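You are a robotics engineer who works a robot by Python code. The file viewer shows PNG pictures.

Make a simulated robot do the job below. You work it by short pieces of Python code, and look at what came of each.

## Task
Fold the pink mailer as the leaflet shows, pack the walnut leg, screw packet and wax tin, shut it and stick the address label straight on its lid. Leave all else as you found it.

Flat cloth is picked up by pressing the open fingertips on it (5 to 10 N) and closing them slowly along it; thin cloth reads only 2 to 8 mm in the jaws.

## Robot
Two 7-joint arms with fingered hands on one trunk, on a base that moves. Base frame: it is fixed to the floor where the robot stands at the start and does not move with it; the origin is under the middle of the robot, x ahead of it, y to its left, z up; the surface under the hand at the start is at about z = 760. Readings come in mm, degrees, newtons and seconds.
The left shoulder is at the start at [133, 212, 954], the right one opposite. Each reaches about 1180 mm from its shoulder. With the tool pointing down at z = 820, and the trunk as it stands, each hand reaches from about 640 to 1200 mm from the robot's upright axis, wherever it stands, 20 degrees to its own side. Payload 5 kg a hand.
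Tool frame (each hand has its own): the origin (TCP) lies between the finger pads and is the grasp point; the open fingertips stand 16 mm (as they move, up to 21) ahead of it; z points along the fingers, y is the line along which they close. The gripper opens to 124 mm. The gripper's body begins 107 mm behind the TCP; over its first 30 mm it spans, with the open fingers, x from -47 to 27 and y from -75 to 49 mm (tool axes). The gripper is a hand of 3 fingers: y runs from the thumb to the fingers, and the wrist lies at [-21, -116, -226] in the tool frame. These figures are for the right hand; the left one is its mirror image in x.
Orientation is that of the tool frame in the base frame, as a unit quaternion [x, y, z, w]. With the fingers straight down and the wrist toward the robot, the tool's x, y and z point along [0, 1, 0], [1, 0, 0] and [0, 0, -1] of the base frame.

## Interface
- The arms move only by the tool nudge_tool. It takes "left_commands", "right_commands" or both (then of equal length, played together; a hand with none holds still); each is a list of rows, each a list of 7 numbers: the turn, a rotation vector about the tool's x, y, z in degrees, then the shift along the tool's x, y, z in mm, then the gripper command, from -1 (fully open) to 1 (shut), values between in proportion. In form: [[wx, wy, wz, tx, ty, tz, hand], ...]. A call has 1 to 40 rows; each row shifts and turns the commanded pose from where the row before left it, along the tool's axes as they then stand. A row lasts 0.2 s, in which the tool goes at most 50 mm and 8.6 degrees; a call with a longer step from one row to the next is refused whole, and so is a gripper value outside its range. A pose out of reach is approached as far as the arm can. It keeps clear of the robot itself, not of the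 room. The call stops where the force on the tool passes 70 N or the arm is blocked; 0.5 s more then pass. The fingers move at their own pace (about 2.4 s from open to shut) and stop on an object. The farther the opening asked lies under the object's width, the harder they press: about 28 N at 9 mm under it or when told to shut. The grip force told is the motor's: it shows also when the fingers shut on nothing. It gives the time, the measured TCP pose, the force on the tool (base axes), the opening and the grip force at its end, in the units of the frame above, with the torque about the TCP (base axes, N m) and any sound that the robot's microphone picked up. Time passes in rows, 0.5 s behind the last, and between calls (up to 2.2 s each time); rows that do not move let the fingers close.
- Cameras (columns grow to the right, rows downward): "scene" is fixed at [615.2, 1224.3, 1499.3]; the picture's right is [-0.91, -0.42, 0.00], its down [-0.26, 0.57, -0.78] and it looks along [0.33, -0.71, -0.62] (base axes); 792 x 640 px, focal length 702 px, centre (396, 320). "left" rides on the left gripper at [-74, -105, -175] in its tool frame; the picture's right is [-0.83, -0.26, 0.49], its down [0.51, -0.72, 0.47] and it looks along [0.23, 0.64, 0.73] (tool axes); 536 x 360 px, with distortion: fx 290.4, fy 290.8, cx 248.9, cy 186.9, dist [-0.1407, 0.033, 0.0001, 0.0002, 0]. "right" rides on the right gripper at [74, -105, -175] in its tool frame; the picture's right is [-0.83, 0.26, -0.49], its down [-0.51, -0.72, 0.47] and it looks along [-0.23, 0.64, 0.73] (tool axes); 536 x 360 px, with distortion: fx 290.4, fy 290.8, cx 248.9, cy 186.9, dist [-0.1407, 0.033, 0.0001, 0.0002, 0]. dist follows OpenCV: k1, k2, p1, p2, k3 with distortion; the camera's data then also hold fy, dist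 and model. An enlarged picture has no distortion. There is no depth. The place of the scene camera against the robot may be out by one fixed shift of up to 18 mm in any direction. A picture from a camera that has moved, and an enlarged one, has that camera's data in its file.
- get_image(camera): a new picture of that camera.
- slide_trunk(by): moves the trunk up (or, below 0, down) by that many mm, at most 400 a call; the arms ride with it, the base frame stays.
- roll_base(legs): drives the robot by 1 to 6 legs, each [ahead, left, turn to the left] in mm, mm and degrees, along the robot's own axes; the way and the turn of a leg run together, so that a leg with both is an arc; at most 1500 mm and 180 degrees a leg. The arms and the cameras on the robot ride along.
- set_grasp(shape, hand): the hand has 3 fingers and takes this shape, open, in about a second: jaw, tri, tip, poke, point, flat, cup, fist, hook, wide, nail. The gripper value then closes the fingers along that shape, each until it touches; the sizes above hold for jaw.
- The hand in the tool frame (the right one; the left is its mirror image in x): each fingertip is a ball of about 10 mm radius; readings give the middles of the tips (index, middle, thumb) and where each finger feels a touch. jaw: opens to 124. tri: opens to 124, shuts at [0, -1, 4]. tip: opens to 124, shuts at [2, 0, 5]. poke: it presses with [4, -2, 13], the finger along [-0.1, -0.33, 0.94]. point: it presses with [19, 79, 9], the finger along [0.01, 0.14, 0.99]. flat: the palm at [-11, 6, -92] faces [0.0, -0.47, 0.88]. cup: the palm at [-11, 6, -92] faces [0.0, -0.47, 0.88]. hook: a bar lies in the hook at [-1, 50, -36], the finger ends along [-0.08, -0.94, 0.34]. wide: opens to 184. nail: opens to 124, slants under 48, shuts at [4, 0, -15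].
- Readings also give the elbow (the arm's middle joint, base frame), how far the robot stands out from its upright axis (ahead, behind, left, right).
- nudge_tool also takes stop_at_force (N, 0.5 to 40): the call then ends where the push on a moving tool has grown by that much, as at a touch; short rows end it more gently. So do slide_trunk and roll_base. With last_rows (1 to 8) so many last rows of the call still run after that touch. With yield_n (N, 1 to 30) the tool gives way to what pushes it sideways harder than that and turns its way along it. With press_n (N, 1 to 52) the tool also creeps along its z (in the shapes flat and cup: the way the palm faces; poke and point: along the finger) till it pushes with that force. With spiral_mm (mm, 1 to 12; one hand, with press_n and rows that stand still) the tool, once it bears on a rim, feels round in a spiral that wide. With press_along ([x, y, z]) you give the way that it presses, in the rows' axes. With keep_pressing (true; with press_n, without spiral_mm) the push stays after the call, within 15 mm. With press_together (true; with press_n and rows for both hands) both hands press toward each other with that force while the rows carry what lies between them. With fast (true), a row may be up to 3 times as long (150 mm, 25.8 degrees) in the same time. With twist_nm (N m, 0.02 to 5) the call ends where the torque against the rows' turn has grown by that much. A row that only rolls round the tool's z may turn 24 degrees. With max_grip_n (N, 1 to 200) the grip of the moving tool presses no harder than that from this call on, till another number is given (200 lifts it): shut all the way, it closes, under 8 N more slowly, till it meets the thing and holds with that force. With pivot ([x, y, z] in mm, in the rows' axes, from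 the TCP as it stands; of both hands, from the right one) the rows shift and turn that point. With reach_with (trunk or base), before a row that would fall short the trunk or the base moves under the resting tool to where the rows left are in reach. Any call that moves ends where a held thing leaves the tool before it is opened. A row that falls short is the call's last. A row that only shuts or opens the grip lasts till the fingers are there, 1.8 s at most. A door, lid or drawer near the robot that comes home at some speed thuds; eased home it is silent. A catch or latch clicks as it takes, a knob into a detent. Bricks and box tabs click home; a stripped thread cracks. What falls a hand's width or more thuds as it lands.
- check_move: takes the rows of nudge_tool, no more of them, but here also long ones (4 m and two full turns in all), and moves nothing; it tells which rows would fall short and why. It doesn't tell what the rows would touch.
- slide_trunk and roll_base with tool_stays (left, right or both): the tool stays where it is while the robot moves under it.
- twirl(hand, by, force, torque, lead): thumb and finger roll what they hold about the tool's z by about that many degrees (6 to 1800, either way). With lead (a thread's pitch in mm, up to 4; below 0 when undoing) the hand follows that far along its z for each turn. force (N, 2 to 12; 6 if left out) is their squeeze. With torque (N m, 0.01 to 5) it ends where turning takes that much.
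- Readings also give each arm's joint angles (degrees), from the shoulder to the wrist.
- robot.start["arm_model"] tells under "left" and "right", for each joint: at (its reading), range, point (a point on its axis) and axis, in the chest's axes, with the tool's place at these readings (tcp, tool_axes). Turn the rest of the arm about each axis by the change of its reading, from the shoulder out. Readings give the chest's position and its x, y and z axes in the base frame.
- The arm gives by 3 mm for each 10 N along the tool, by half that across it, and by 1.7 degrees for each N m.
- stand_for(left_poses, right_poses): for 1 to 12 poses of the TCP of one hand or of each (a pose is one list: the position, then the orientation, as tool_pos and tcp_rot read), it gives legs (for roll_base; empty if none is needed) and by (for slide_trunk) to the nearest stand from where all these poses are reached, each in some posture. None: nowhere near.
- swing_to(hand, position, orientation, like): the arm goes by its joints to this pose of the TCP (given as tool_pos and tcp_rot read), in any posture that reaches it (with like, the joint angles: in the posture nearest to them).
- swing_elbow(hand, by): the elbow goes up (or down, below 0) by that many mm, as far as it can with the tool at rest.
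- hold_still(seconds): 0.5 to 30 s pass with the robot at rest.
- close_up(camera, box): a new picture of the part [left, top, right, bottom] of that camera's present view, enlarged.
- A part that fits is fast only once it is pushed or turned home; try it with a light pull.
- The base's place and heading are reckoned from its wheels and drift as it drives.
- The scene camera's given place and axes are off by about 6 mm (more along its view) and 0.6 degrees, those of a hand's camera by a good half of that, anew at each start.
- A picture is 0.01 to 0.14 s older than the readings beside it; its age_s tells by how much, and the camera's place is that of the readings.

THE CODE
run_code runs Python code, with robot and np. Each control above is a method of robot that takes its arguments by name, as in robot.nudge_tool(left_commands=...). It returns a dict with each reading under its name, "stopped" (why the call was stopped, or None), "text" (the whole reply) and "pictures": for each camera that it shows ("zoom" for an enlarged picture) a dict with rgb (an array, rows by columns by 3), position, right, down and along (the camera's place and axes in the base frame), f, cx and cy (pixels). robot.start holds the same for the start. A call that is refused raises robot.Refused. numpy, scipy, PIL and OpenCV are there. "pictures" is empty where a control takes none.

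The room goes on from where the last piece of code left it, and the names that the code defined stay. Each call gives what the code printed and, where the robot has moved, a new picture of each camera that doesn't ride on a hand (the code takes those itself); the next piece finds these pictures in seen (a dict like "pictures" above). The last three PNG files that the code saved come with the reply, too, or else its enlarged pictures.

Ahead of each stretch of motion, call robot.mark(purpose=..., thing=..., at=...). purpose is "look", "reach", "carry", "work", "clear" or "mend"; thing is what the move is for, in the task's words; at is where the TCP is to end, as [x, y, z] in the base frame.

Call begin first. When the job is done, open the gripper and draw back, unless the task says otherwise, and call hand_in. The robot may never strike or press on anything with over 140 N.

Request:
begin()

```text
The code runs in /workdir/runs/start0.
time: 0.0
left_tool_pos: [597.2, 430.6, 995.7]
left_tcp_rot: [0.707, 0.707, 0.001, 0.001]
left_ft_force: [0.3, 0.8, 0.1]
left_ft_torque: [-0.01, -0.01, 0.01]
left_gripper_width: 123.7
left_grip_force: 0.0
left_shape: jaw
left_fingertips: [[-9.2, 71.3, 4.2], [15.2, 71.3, 5.1], [-0.1, -72.0, 1.6]]
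left_joint angles: [97.7, 75.4, -9.0, 123.4, 83.3, -105.4, 35.9]
left_elbow: [256.6, 671.5, 911.2]
right_tool_pos: [661.2, -210.9, 1039.7]
right_tcp_rot: [0.707, 0.708, 0.0, -0.001]
right_ft_force: [0.2, -0.8, 0.0]
right_ft_torque: [0.0, 0.01, 0.0]
right_gripper_width: 123.6
right_grip_force: 0.0
right_shape: jaw
right_fingertips: [[9.0, 70.6, 3.7], [-17.0, 72.1, 5.5], [-0.1, -71.9, 1.8]]
right_joint angles: [132.4, 49.4, -43.5, 121.0, -103.2, 115.1, -121.1]
right_elbow: [462.4, -557.7, 979.3]
trunk travel left (down, up): [-150.0, 413.0]
robot x, y, heading: [4.8, 2.4, 0.0]
stands out: [756.0, 306.0, 764.0, 653.0]
chest position: [118.6, -0.7, 967.6]
chest axes: [[0.734, 0.0, -0.6791], [0.0, 1.0, 0.0], [0.6791, 0.0, 0.734]]
at 0 s; pictures: scene
```

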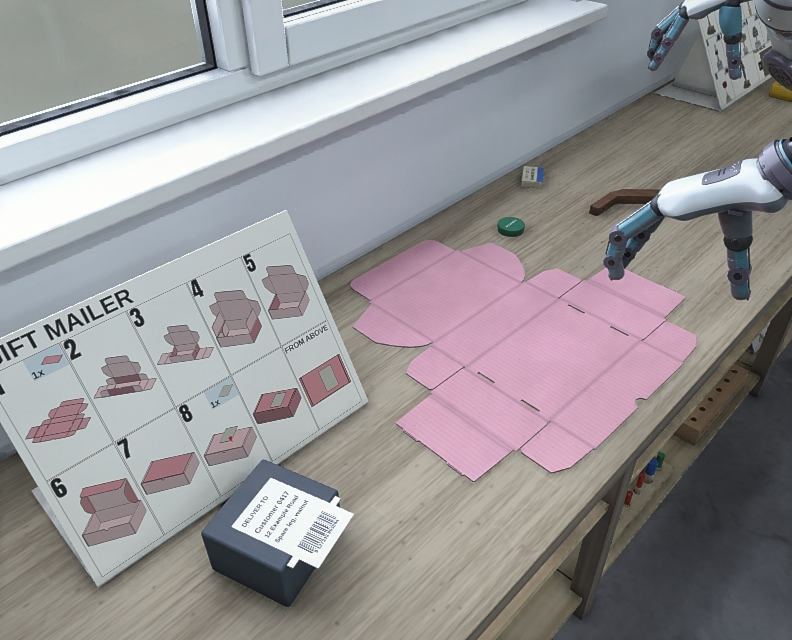

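```python
from PIL import Image
import cv2
print(robot.start.keys())
print(robot.start['text'] if 'text' in robot.start else '')
def sv(p,name):
    Image.fromarray(p['rgb']).save(name)
r=robot.close_up(camera='scene',box=[0,200,380,600]); sv(r['pictures']['zoom'],'a.png'); print(r['text'])
r=robot.get_image(camera='left'); sv(r['pictures']['left'],'l.png')
r=robot.get_image(camera='right'); sv(r['pictures']['right'],'r.png')
print({k:v for k,v in r['pictures']['right'].items() if k!='rgb'})
print(robot.start['arm_model'])
```

```text
dict_keys(['stopped', 'text', 'time', 'left_tool_pos', 'left_tcp_rot', 'left_ft_force', 'left_ft_torque', 'left_gripper_width', 'left_grip_force', 'left_shape', 'left_fingertips', 'left_joint angles', 'left_elbow', 'right_tool_pos', 'right_tcp_rot', 'right_ft_force', 'right_ft_torque', 'right_gripper_width', 'right_grip_force', 'right_shape', 'right_fingertips', 'right_joint angles', 'right_elbow', 'trunk travel left (down, up)', 'robot x, y, heading', 'stands out', 'chest position', 'chest axes', 'pictures', 'arm_model'])
time: 0.0
left_tool_pos: [597.2, 430.6, 995.7]
left_tcp_rot: [0.707, 0.707, 0.001, 0.001]
left_ft_force: [0.3, 0.8, 0.1]
left_ft_torque: [-0.01, -0.01, 0.01]
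left_gripper_width: 123.7
left_grip_force: 0.0
left_shape: jaw
left_fingertips: [[-9.2, 71.3, 4.2], [15.2, 71.3, 5.1], [-0.1, -72.0, 1.6]]
left_joint angles: [97.7, 75.4, -9.0, 123.4, 83.3, -105.4, 35.9]
left_elbow: [256.6, 671.5, 911.2]
right_tool_pos: [661.2, -210.9, 1039.7]
right_tcp_rot: [0.707, 0.708, 0.0, -0.001]
right_ft_force: [0.2, -0.8, 0.0]
right_ft_torque: [0.0, 0.01, 0.0]
right_gripper_width: 123.6
right_grip_force: 0.0
right_shape: jaw
right_fingertips: [[9.0, 70.6, 3.7], [-17.0, 72.1, 5.5], [-0.1, -71.9, 1.8]]
right_joint angles: [132.4, 49.4, -43.5, 121.0, -103.2, 115.1, -121.1]
right_elbow: [462.4, -557.7, 979.3]
trunk travel left (down, up): [-150.0, 413.0]
robot x, y, heading: [4.8, 2.4, 0.0]
stands out: [756.0, 306.0, 764.0, 653.0]
chest position: [118.6, -0.7, 967.6]
chest axes: [[0.734, 0.0, -0.6791], [0.0, 1.0, 0.0], [0.6791, 0.0, 0.734]]
1.60 times; it has an f, cx and cy of its own
{'position': array([ 556.1, -137.1, 1213.7]), 'right': array([ 0.2624, -0.8295,  0.493 ]), 'down': array([-0.7204, -0.5083, -0.4719]), 'along': array([ 0.6421, -0.2313, -0.731 ]), 'f': 290.4, 'cx': 248.9, 'cy': 186.9, 'fy': 290.8, 'dist': array([-1.407e-01,  3.300e-02,  1.000e-04,  2.000e-04,  0.000e+00]), 'model': 'radial', 'age_s': 0.051}
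{'left': {'at': [97.7, 75.37, -8.98, 123.37, 83.31, -105.43, 35.89], 'range': [[-66.0, 170.0], [-23.0, 147.0], [-147.0, 147.0], [2.0, 144.0], [-164.0, 164.0], [-115.0, 115.0], [-172.0, 172.0]], 'point': [[20.0, 127.9, 0.0], [20.0, 211.7, 0.0], [55.9, 350.6, 4.9], [140.4, 673.2, 52.1], [130.8, 621.6, 188.1], [93.7, 451.9, 433.0], [147.9, 451.9, 423.3]], 'axis': [[0.0, -1.0, 0.0], [-0.1341, 0.0, 0.991], [-0.2503, -0.9676, -0.0339], [0.968, -0.2495, -0.0265], [0.1234, 0.5651, -0.8157], [-0.1042, -0.8101, -0.577], [-0.9841, 0.0002, 0.1775]], 'slides': [False, False, False, False, False, False, False], 'tcp': [331.9, 430.5, 346.2], 'tool_axes': [[0.0002, 1.0, 0.0], [0.734, -0.0001, 0.6792], [0.6792, -0.0001, -0.734]]}, 'right': {'at': [132.36, 49.42, -43.5, 121.01, -103.16, 115.14, -121.12], 'range': [[-66.0, 170.0], [-23.0, 147.0], [-147.0, 147.0], [2.0, 144.0], [-164.0, 164.0], [-115.0, 115.0], [-172.0, 172.0]], 'point': [[20.0, -128.0, 0.0], [20.0, -211.7, 0.0], [89.0, -320.7, 62.9], [246.3, -559.0, 241.6], [211.8, -464.5, 347.2], [111.1, -231.8, 508.0], [165.2, -231.8, 498.2]], 'axis': [[0.0, -1.0, 0.0], [0.6738, 0.0, -0.7389], [0.4807, -0.7595, 0.4383], [-0.8709, -0.4719, 0.1375], [-0.3354, 0.7751, 0.5354], [-0.1515, 0.5166, -0.8427], [0.9842, 0.0, -0.1769]], 'slides': [False, False, False, False, False, False, False], 'tcp': [349.2, -210.5, 421.2], 'tool_axes': [[0.0, 1.0, -0.0002], [0.7336, 0.0002, 0.6796], [0.6796, -0.0001, -0.7336]]}}
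at 0 s; pictures: a.png, l.png, r.png
```

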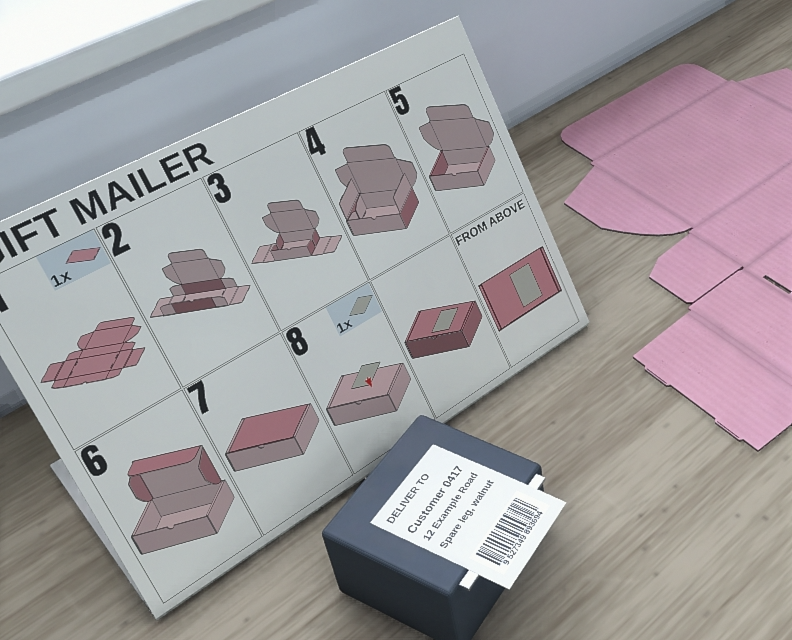

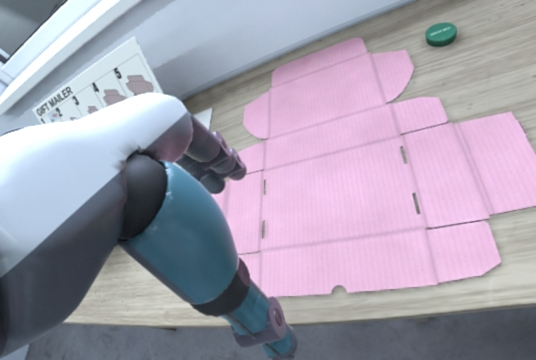

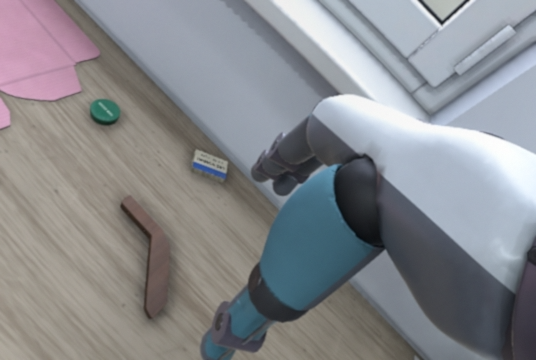

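```python
for n,b in zip('abc',[[10,330,170,460],[140,270,300,400],[230,230,370,420]]):
    r=robot.close_up(camera='scene',box=b); sv(r['pictures']['zoom'],n+'.png'); print(r['text'])
```

```text
4.92 times; it has an f, cx and cy of its own
4.92 times; it has an f, cx and cy of its own
3.37 times; it has an f, cx and cy of its own
at 0 s; pictures: a.png, b.png, c.png
```

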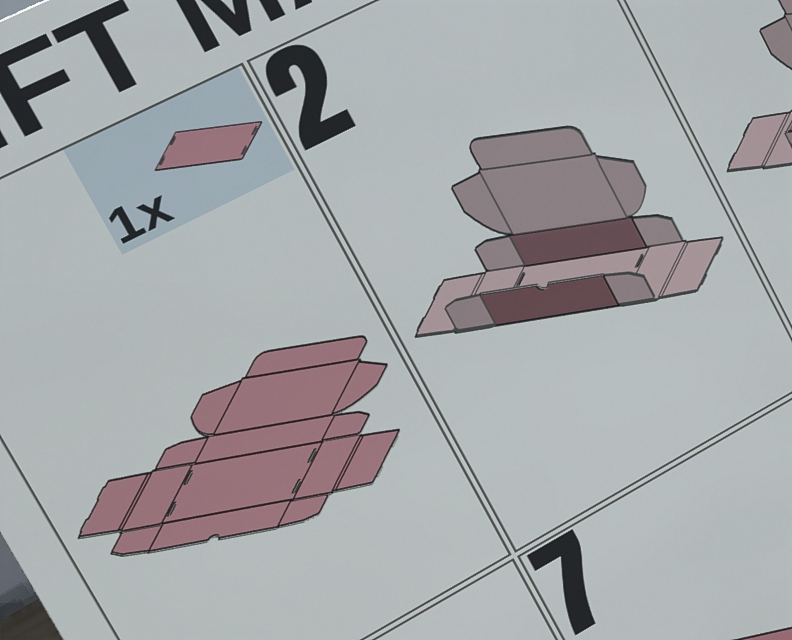

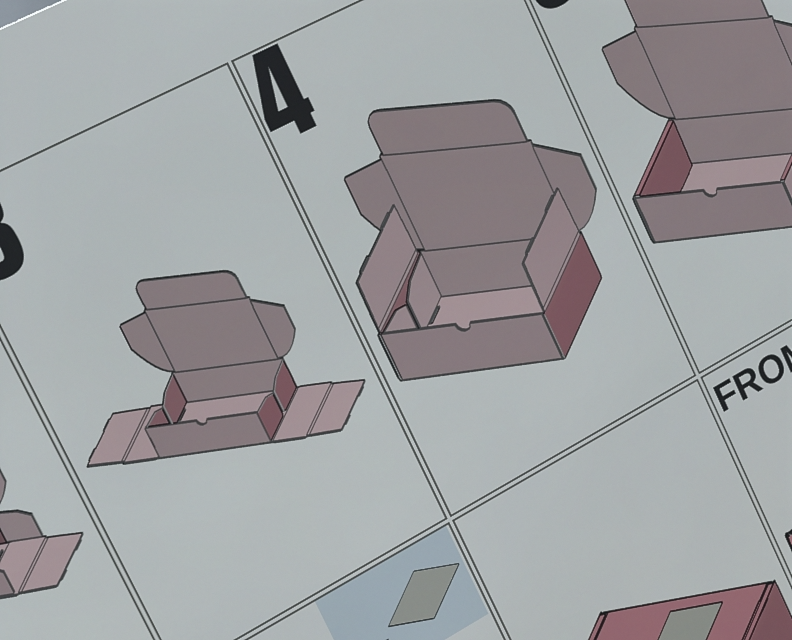

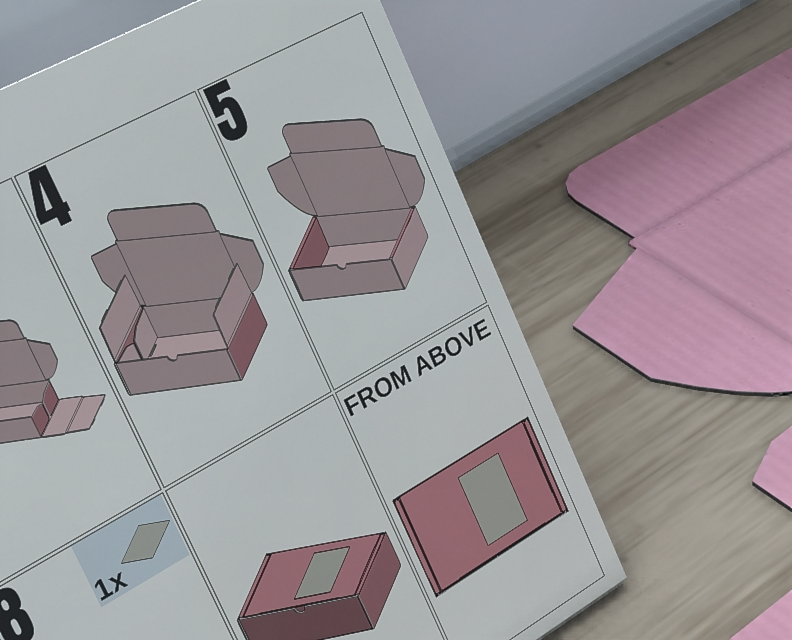

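```python
for n,b in zip('abc',[[50,440,210,570],[170,370,310,490],[240,320,370,440]]):
    r=robot.close_up(camera='scene',box=b); sv(r['pictures']['zoom'],n+'.png'); print(r['text'])
```

```text
4.92 times; it has an f, cx and cy of its own
5.33 times; it has an f, cx and cy of its own
5.33 times; it has an f, cx and cy of its own
at 0 s; pictures: a.png, b.png, c.png
```

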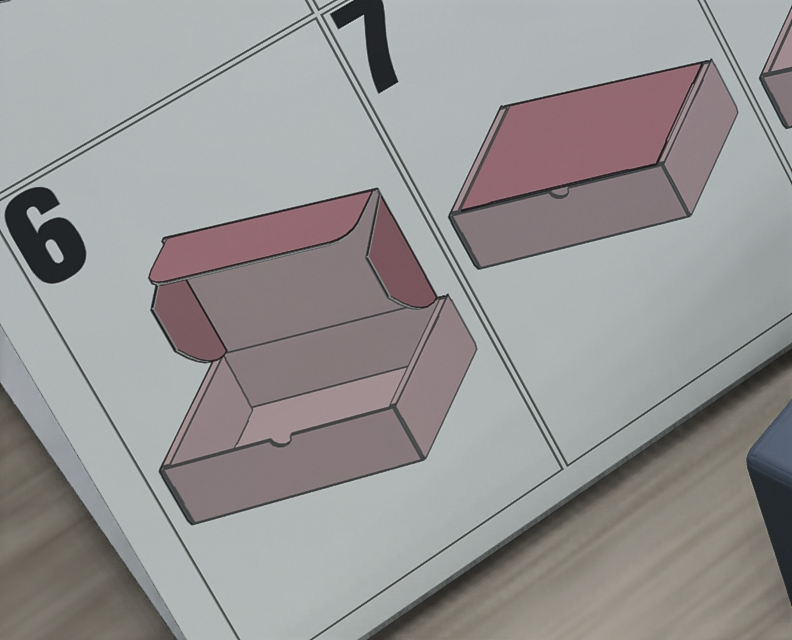

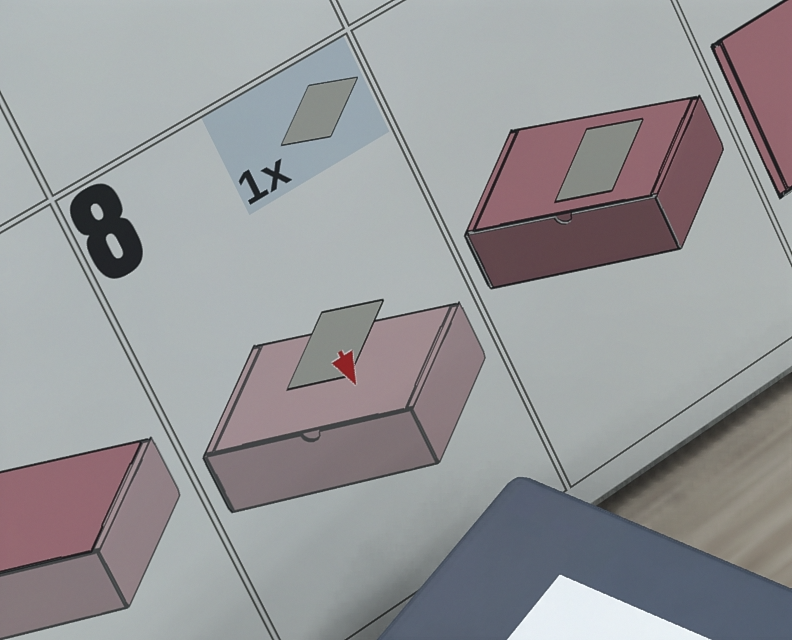

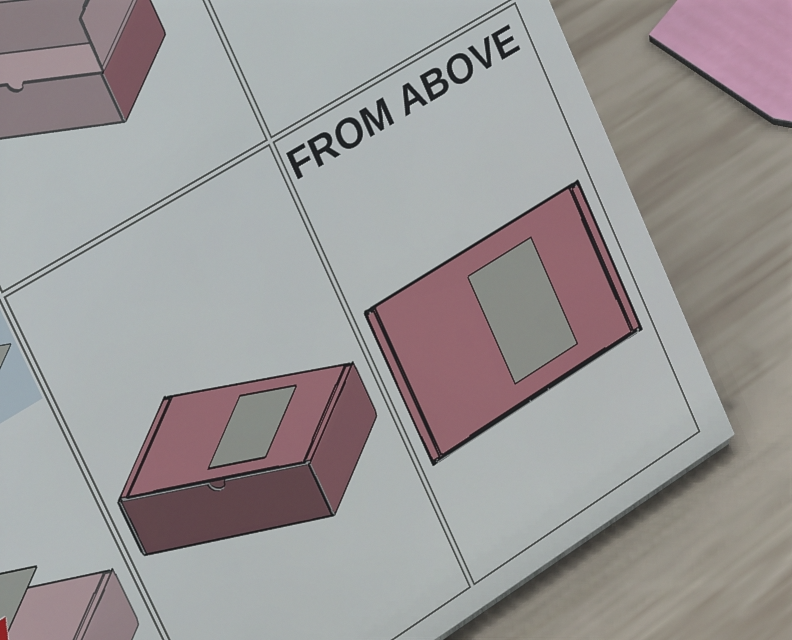

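```python
Z={}
for n,b in zip('abc',[[340,210,710,500],[180,440,380,620],[480,140,700,260]]):
    r=robot.close_up(camera='scene',box=b); Z[n]=r['pictures']['zoom']; sv(r['pictures']['zoom'],n+'.png'); print(r['text']); print({k:v for k,v in Z[n].items() if k!='rgb'})
S0=robot.start['pictures']['scene']; print({k:v for k,v in S0.items() if k!='rgb'})
```

```text
2.14 times; it has an f, cx and cy of its own
{'position': array([ 615.2, 1224.3, 1499.3]), 'right': array([-0.9077, -0.4196,  0.    ]), 'down': array([-0.2622,  0.5671, -0.7808]), 'along': array([ 0.3276, -0.7087, -0.6248]), 'f': 1503.5, 'cx': 119.9, 'cy': 245.1, 'age_s': 0.046}
3.56 times; it has an f, cx and cy of its own
{'position': array([ 615.2, 1224.3, 1499.3]), 'right': array([-0.9077, -0.4196,  0.    ]), 'down': array([-0.2622,  0.5671, -0.7808]), 'along': array([ 0.3276, -0.7087, -0.6248]), 'f': 2497.4, 'cx': 808.4, 'cy': -426.7, 'age_s': 0.046}
3.60 times; it has an f, cx and cy of its own
{'position': array([ 615.2, 1224.3, 1499.3]), 'right': array([-0.9077, -0.4196,  0.    ]), 'down': array([-0.2622,  0.5671, -0.7808]), 'along': array([ 0.3276, -0.7087, -0.6248]), 'f': 2528.6, 'cx': -302.4, 'cy': 752.0, 'age_s': 0.046}
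{'position': array([ 615.2, 1224.3, 1499.3]), 'right': array([-0.9077, -0.4196,  0.    ]), 'down': array([-0.2622,  0.5671, -0.7808]), 'along': array([ 0.3276, -0.7087, -0.6248]), 'f': 702.4, 'cx': 396.0, 'cy': 320.0, 'age_s': 0.046}
at 0 s; pictures: a.png, b.png, c.png
```

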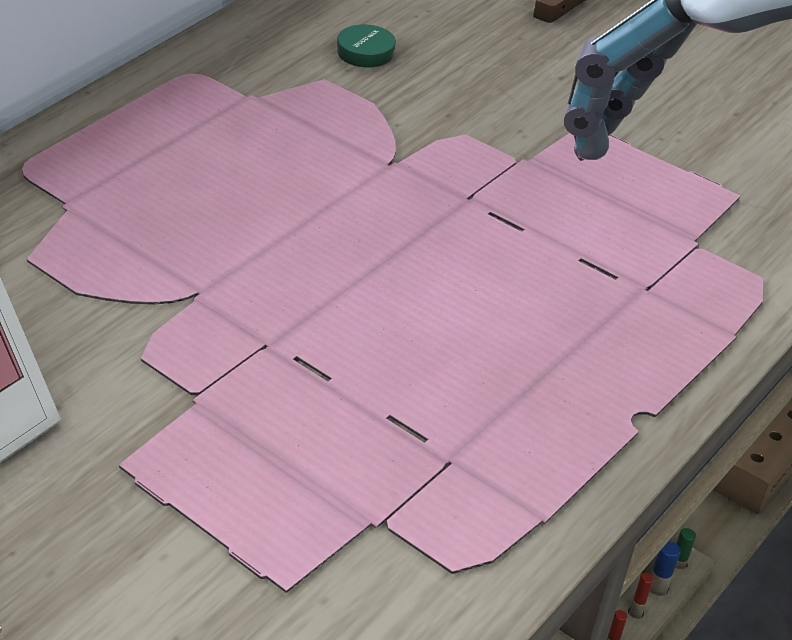

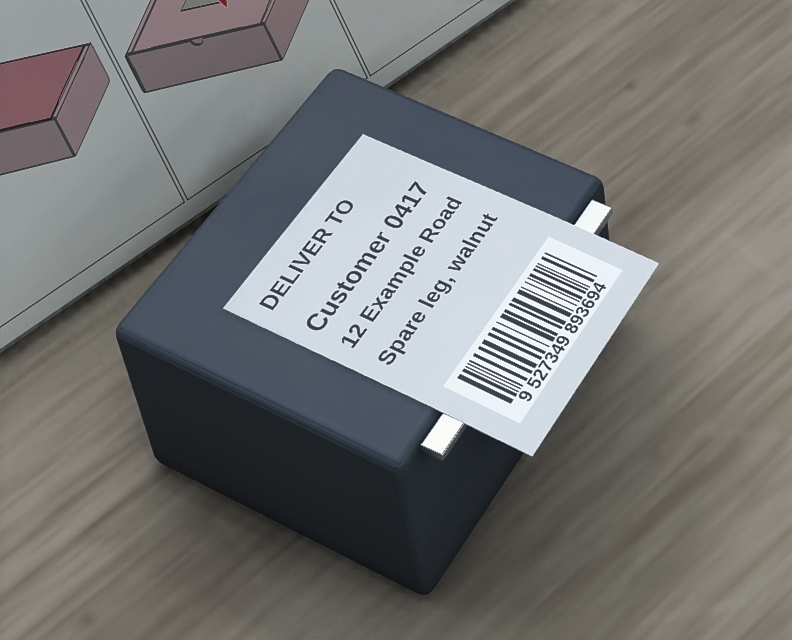

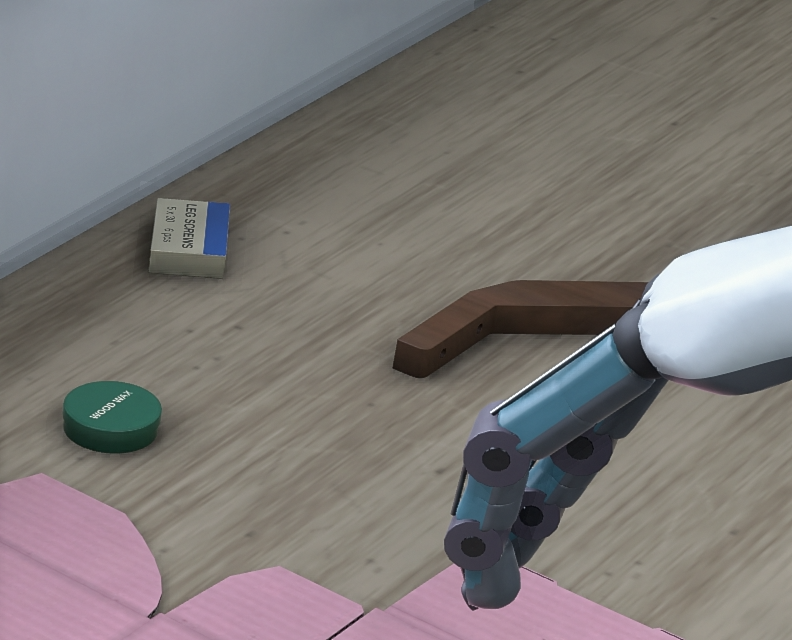

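```python
from scipy.spatial.transform import Rotation as R
from PIL import ImageDraw
def proj(p,X):
    X=np.asarray(X,float); d=X-np.asarray(p['position'])
    x=d@p['right']; y=d@p['down']; z=d@p['along']
    x=x/z;y=y/z
    if 'dist' in p and p.get('dist') is not None:
        k1,k2,p1,p2,k3=p['dist']; r2=x*x+y*y
        g=1+k1*r2+k2*r2*r2+k3*r2**3
        x,y=x*g+2*p1*x*y+p2*(r2+2*x*x), y*g+p1*(r2+2*y*y)+2*p2*x*y
    u=p['f']*x+p['cx']; v=p.get('fy',p['f'])*y+p['cy']
    u=np.where(z>0,u,-1e4)
    return np.stack([u,v],-1)
def ray(p,uv):
    x=(uv[0]-p['cx'])/p['f']; y=(uv[1]-p['cy'])/p.get('fy',p['f'])
    if p.get('dist') is not None:
        K=np.eye(3); q=cv2.undistortPointsIter(np.array([[[x,y]]],float),K,np.array(p['dist'],float),None,None,(3,50,1e-9))[0,0]; x,y=q
    d=x*p['right']+y*p['down']+p['along']; return d/np.linalg.norm(d)
def bp(p,uv,z):
    d=ray(p,uv); o=np.asarray(p['position']); return o+d*(z-o[2])/d[2]
def tri(obs):
    A=np.zeros((3,3));b=np.zeros(3)
    for p,uv in obs:
        d=ray(p,uv); M=np.eye(3)-np.outer(d,d); A+=M; b+=M@p['position']
    X=np.linalg.solve(A,b)
    return X,[float(np.linalg.norm(np.cross(X-p['position'],ray(p,uv)))) for p,uv in obs]
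def ortho(p,z,x0,x1,y0,y1,s=1.5,grid=50):
    # picture: up=+x, left=+y
    H=int((x1-x0)*s);W=int((y1-y0)*s)
    xs=x1-(np.arange(H)+.5)/s; ys=y1-(np.arange(W)+.5)/s
    X=np.stack(np.broadcast_arrays(xs[:,None],ys[None,:],np.full((1,1),float(z))),-1)
    uv=proj(p,X).astype(np.float32)
    im=cv2.remap(p['rgb'],uv[...,0]-.5,uv[...,1]-.5,cv2.INTER_CUBIC)
    I=Image.fromarray(im); D=ImageDraw.Draw(I,'RGBA')
    if grid:
      for x in range(int(np.ceil(x0/grid))*grid,int(x1),grid):
        D.line([(0,(x1-x)*s),(W,(x1-x)*s)],fill=(0,0,255,60)); D.text((2,(x1-x)*s),str(x),fill=(255,255,0))
      for y in range(int(np.ceil(y0/grid))*grid,int(y1),grid):
        D.line([((y1-y)*s,0),((y1-y)*s,H)],fill=(0,0,255,60)); D.text(((y1-y)*s,2),str(y),fill=(255,255,0))
    return I
L0=robot.get_image(camera='left')['pictures']['left']; R0=robot.get_image(camera='right')['pictures']['right']
ortho(Z['a'],763,540,1200,0,700,1.4).save('a.png')
ortho(L0,763,540,1200,0,700,1.4).save('b.png')
ortho(S0,760,450,1250,-500,1100,0.8,100).save('c.png')
```

```text
at 0 s; pictures: a.png, b.png, c.png
```

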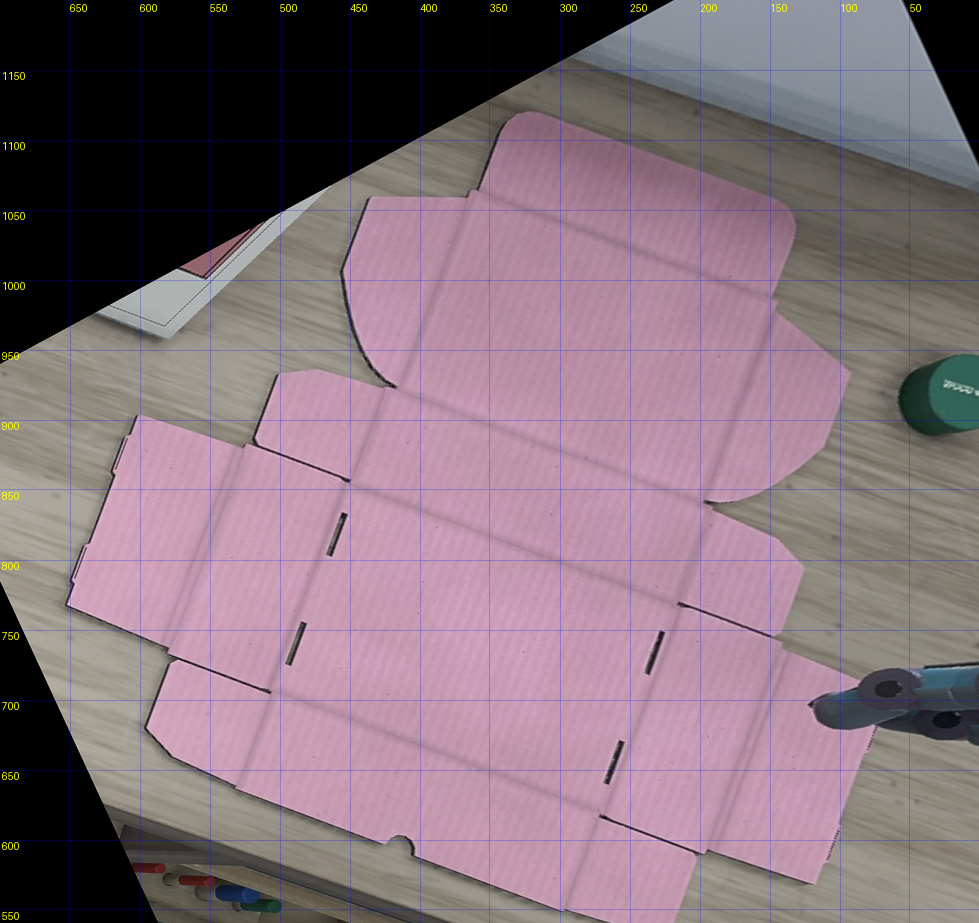

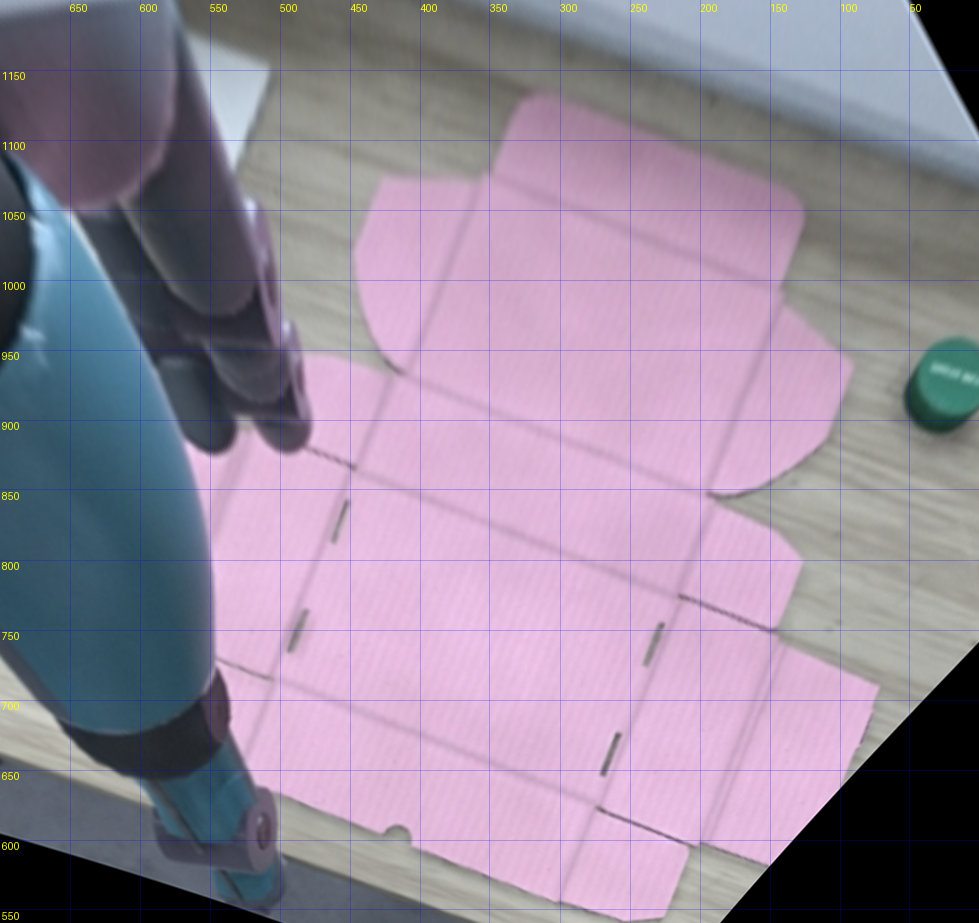

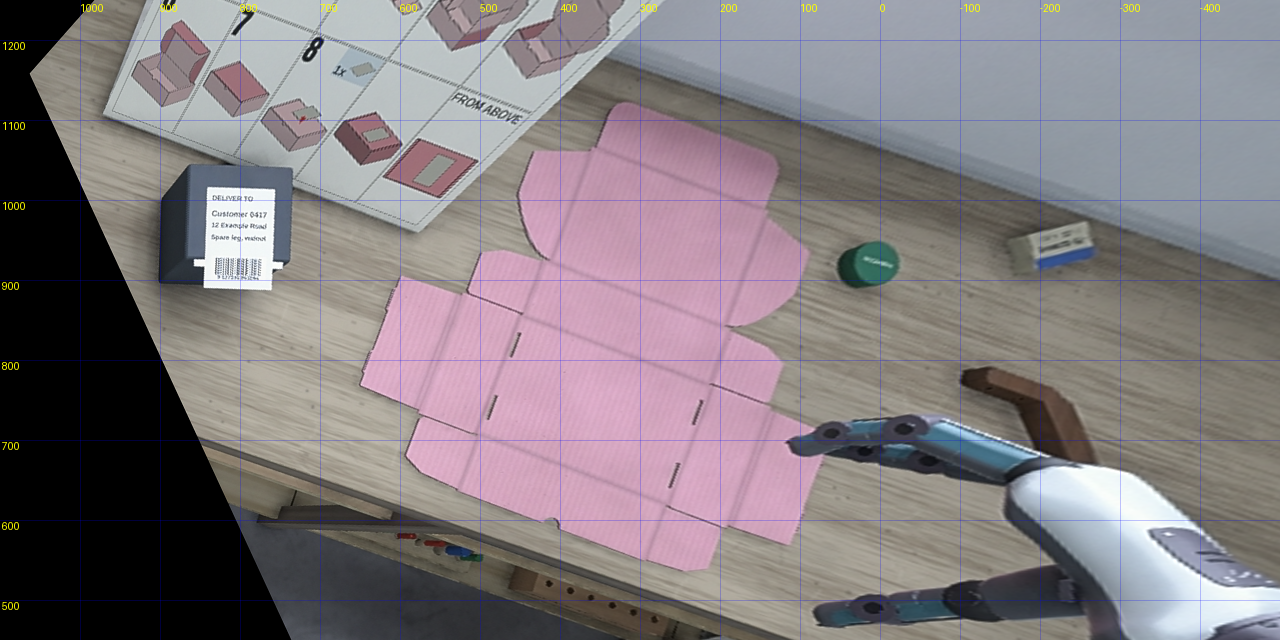

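```python
for n,b in zip('abc',[[390,390,522,497],[570,200,680,290],[340,270,472,377]]):
    r=robot.close_up(camera='scene',box=b); Z['e'+n]=r['pictures']['zoom']; sv(r['pictures']['zoom'],n+'.png'); print(r['text'])
```

```text
5.98 times; it has an f, cx and cy of its own
7.11 times; it has an f, cx and cy of its own
5.98 times; it has an f, cx and cy of its own
at 0 s; pictures: a.png, b.png, c.png
```

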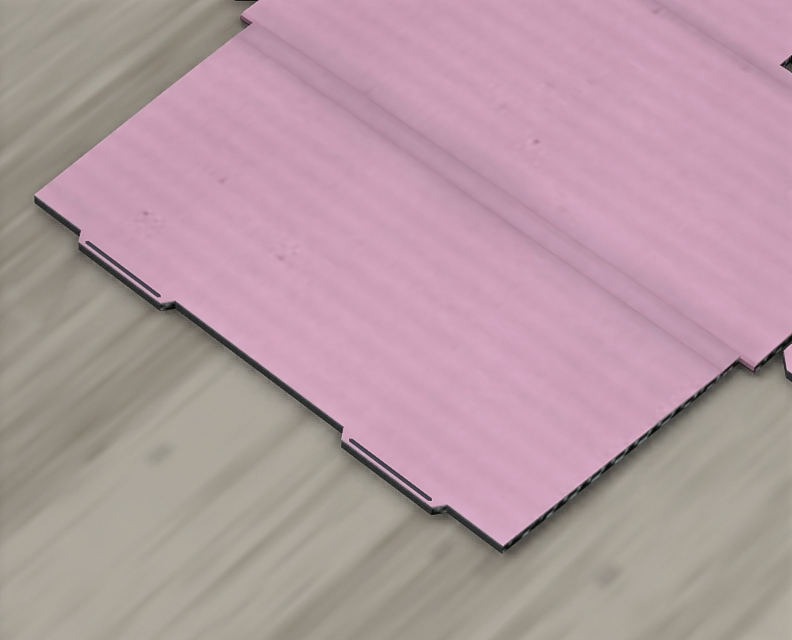

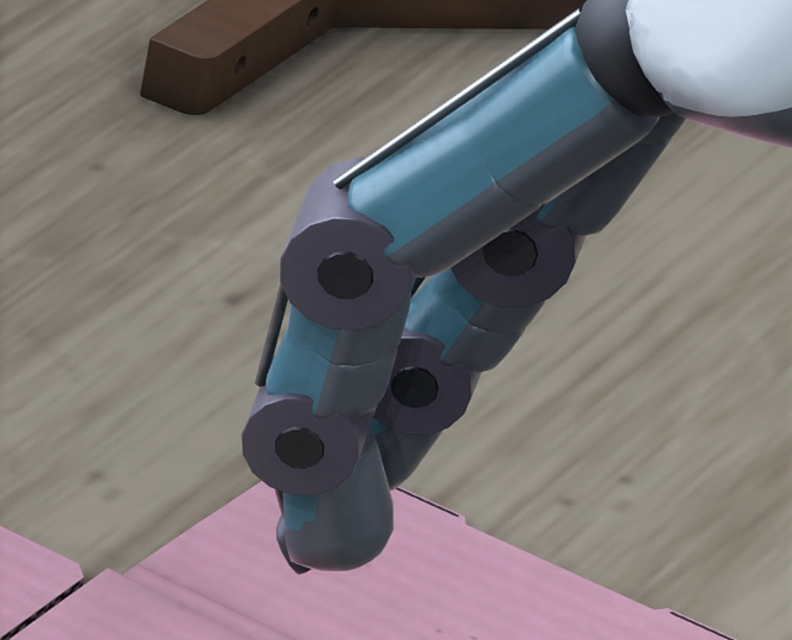

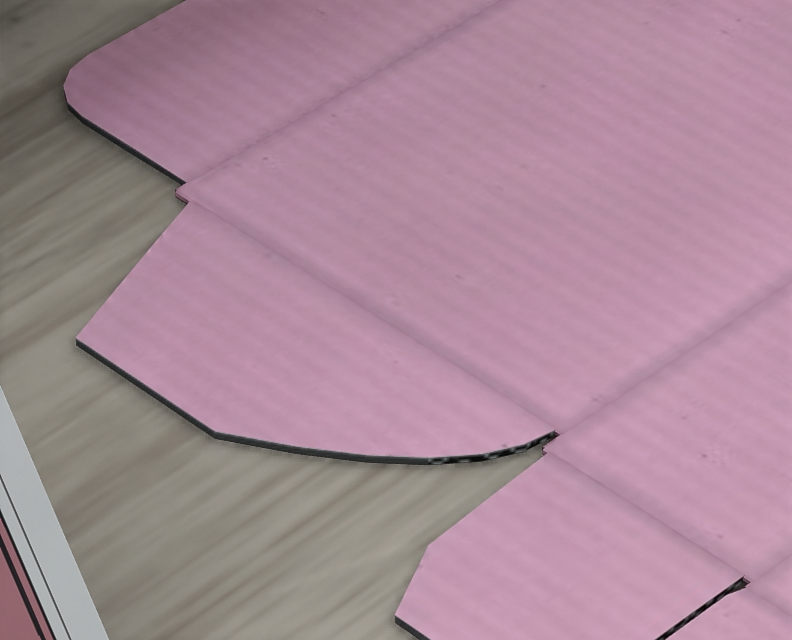

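```python
def orthoF(ps,z,O,ang,a0,a1,b0,b1,s=1.5,grid=50,lab=True):
    # frame: a = forward (toward wall), b = left ; picture up=+a, left=+b
    if isinstance(ps,dict): ps=[ps]
    ea=np.array([np.cos(np.radians(ang)),np.sin(np.radians(ang)),0]); eb=np.array([-ea[1],ea[0],0])
    H=int((a1-a0)*s);W=int((b1-b0)*s)
    As=a1-(np.arange(H)+.5)/s; Bs=b1-(np.arange(W)+.5)/s
    X=np.array([O[0],O[1],z])+As[:,None,None]*ea+Bs[None,:,None]*eb
    im=np.zeros((H,W,3),np.uint8)
    for p in ps:
        uv=proj(p,X).astype(np.float32)
        h,w=p['rgb'].shape[:2]
        m=(uv[...,0]>1)&(uv[...,0]<w-1)&(uv[...,1]>1)&(uv[...,1]<h-1)
        t=cv2.remap(p['rgb'],uv[...,0]-.5,uv[...,1]-.5,cv2.INTER_CUBIC); im[m]=t[m]
    I=Image.fromarray(im); D=ImageDraw.Draw(I,'RGBA')
    if grid:
      for x in range(int(np.ceil(a0/grid))*grid,int(a1),grid):
        D.line([(0,(a1-x)*s),(W,(a1-x)*s)],fill=(0,0,255,50)); D.text((2,(a1-x)*s),str(x),fill=(255,255,0))
      for y in range(int(np.ceil(b0/grid))*grid,int(b1),grid):
        D.line([((b1-y)*s,0),((b1-y)*s,H)],fill=(0,0,255,50)); D.text(((b1-y)*s,2),str(y),fill=(255,255,0))
    return I
tiles=[Z['a']]
for x in range(340,700,90):
    for y in range(220,490,72):
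        tiles.append(robot.close_up(camera='scene',box=[x,y,x+99,y+80])['pictures']['zoom'])
ltiles=[L0]
for x in range(220,530,80):
    for y in range(20,300,55):
        try: ltiles.append(robot.close_up(camera='left',box=[x,y,min(x+90,536),y+60])['pictures']['zoom'])
        except Exception as e: print(e)
orthoF(tiles,763,(737,363),-20.5,-220,420,-320,320,2).save('a.png')
orthoF(ltiles,763,(745,363),-20.5,-220,420,-320,320,2).save('b.png')
```

```text
at 0 s; pictures: a.png, b.png
```

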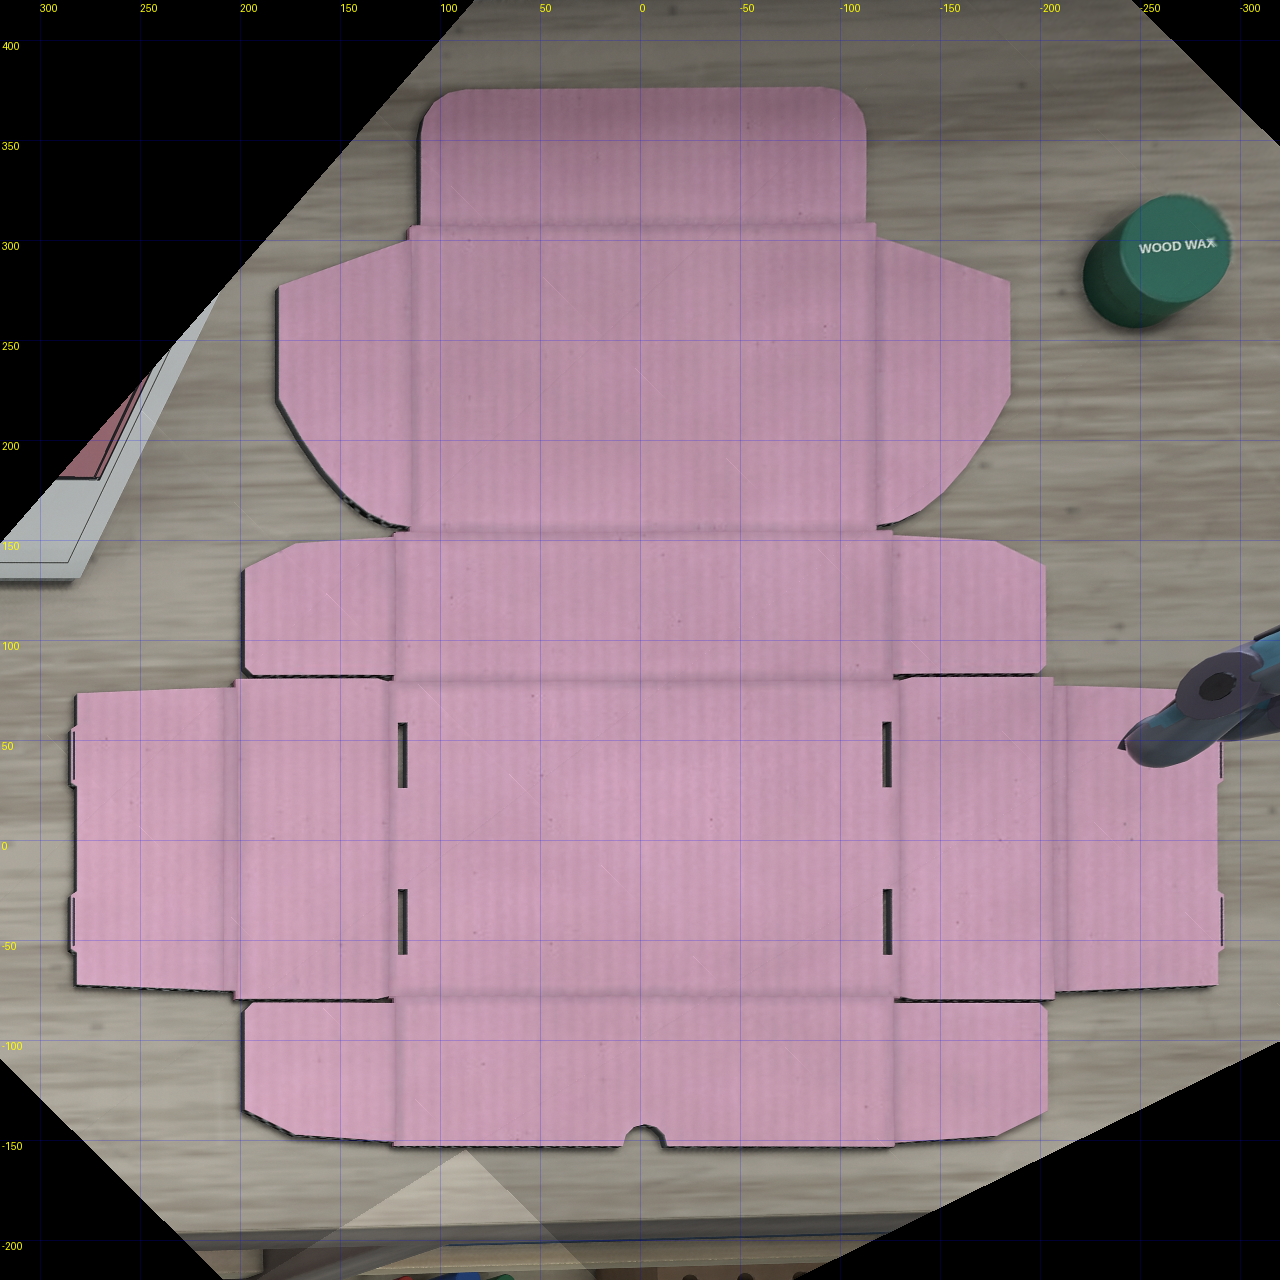

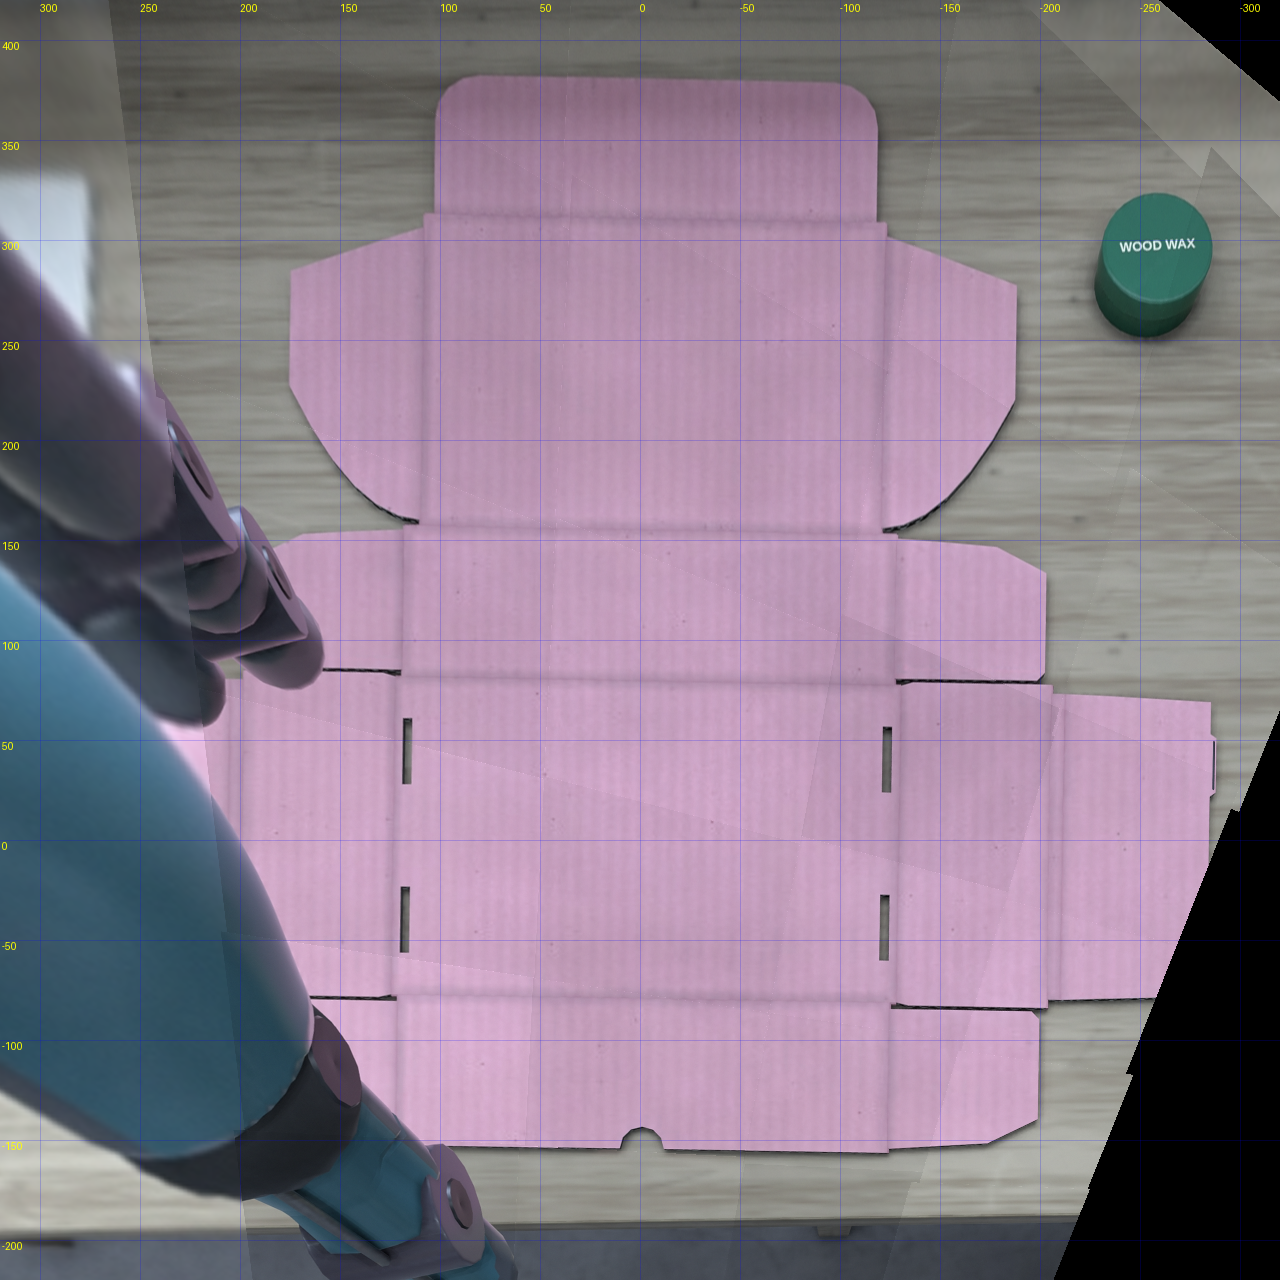

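```python
r=robot.close_up(camera='right',box=[60,80,300,330]); Z['r']=r['pictures']['zoom']; sv(Z['r'],'a.png')
rt=[R0]
for x in range(60,260,80):
    for y in range(80,330,55):
        rt.append(robot.close_up(camera='right',box=[x,y,min(x+90,536),min(y+60,360)])['pictures']['zoom'])
orthoF(rt,780,(745,363),-20.5,-20,450,-680,-150,2).save('b.png')
st=[S0]
for x in range(480,700,90):
    for y in range(140,260,72):
        st.append(robot.close_up(camera='scene',box=[x,y,x+99,y+80])['pictures']['zoom'])
orthoF(st,780,(737,363),-20.5,-20,450,-680,-150,2).save('c.png')
```

```text
at 0 s; pictures: a.png, b.png, c.png
```

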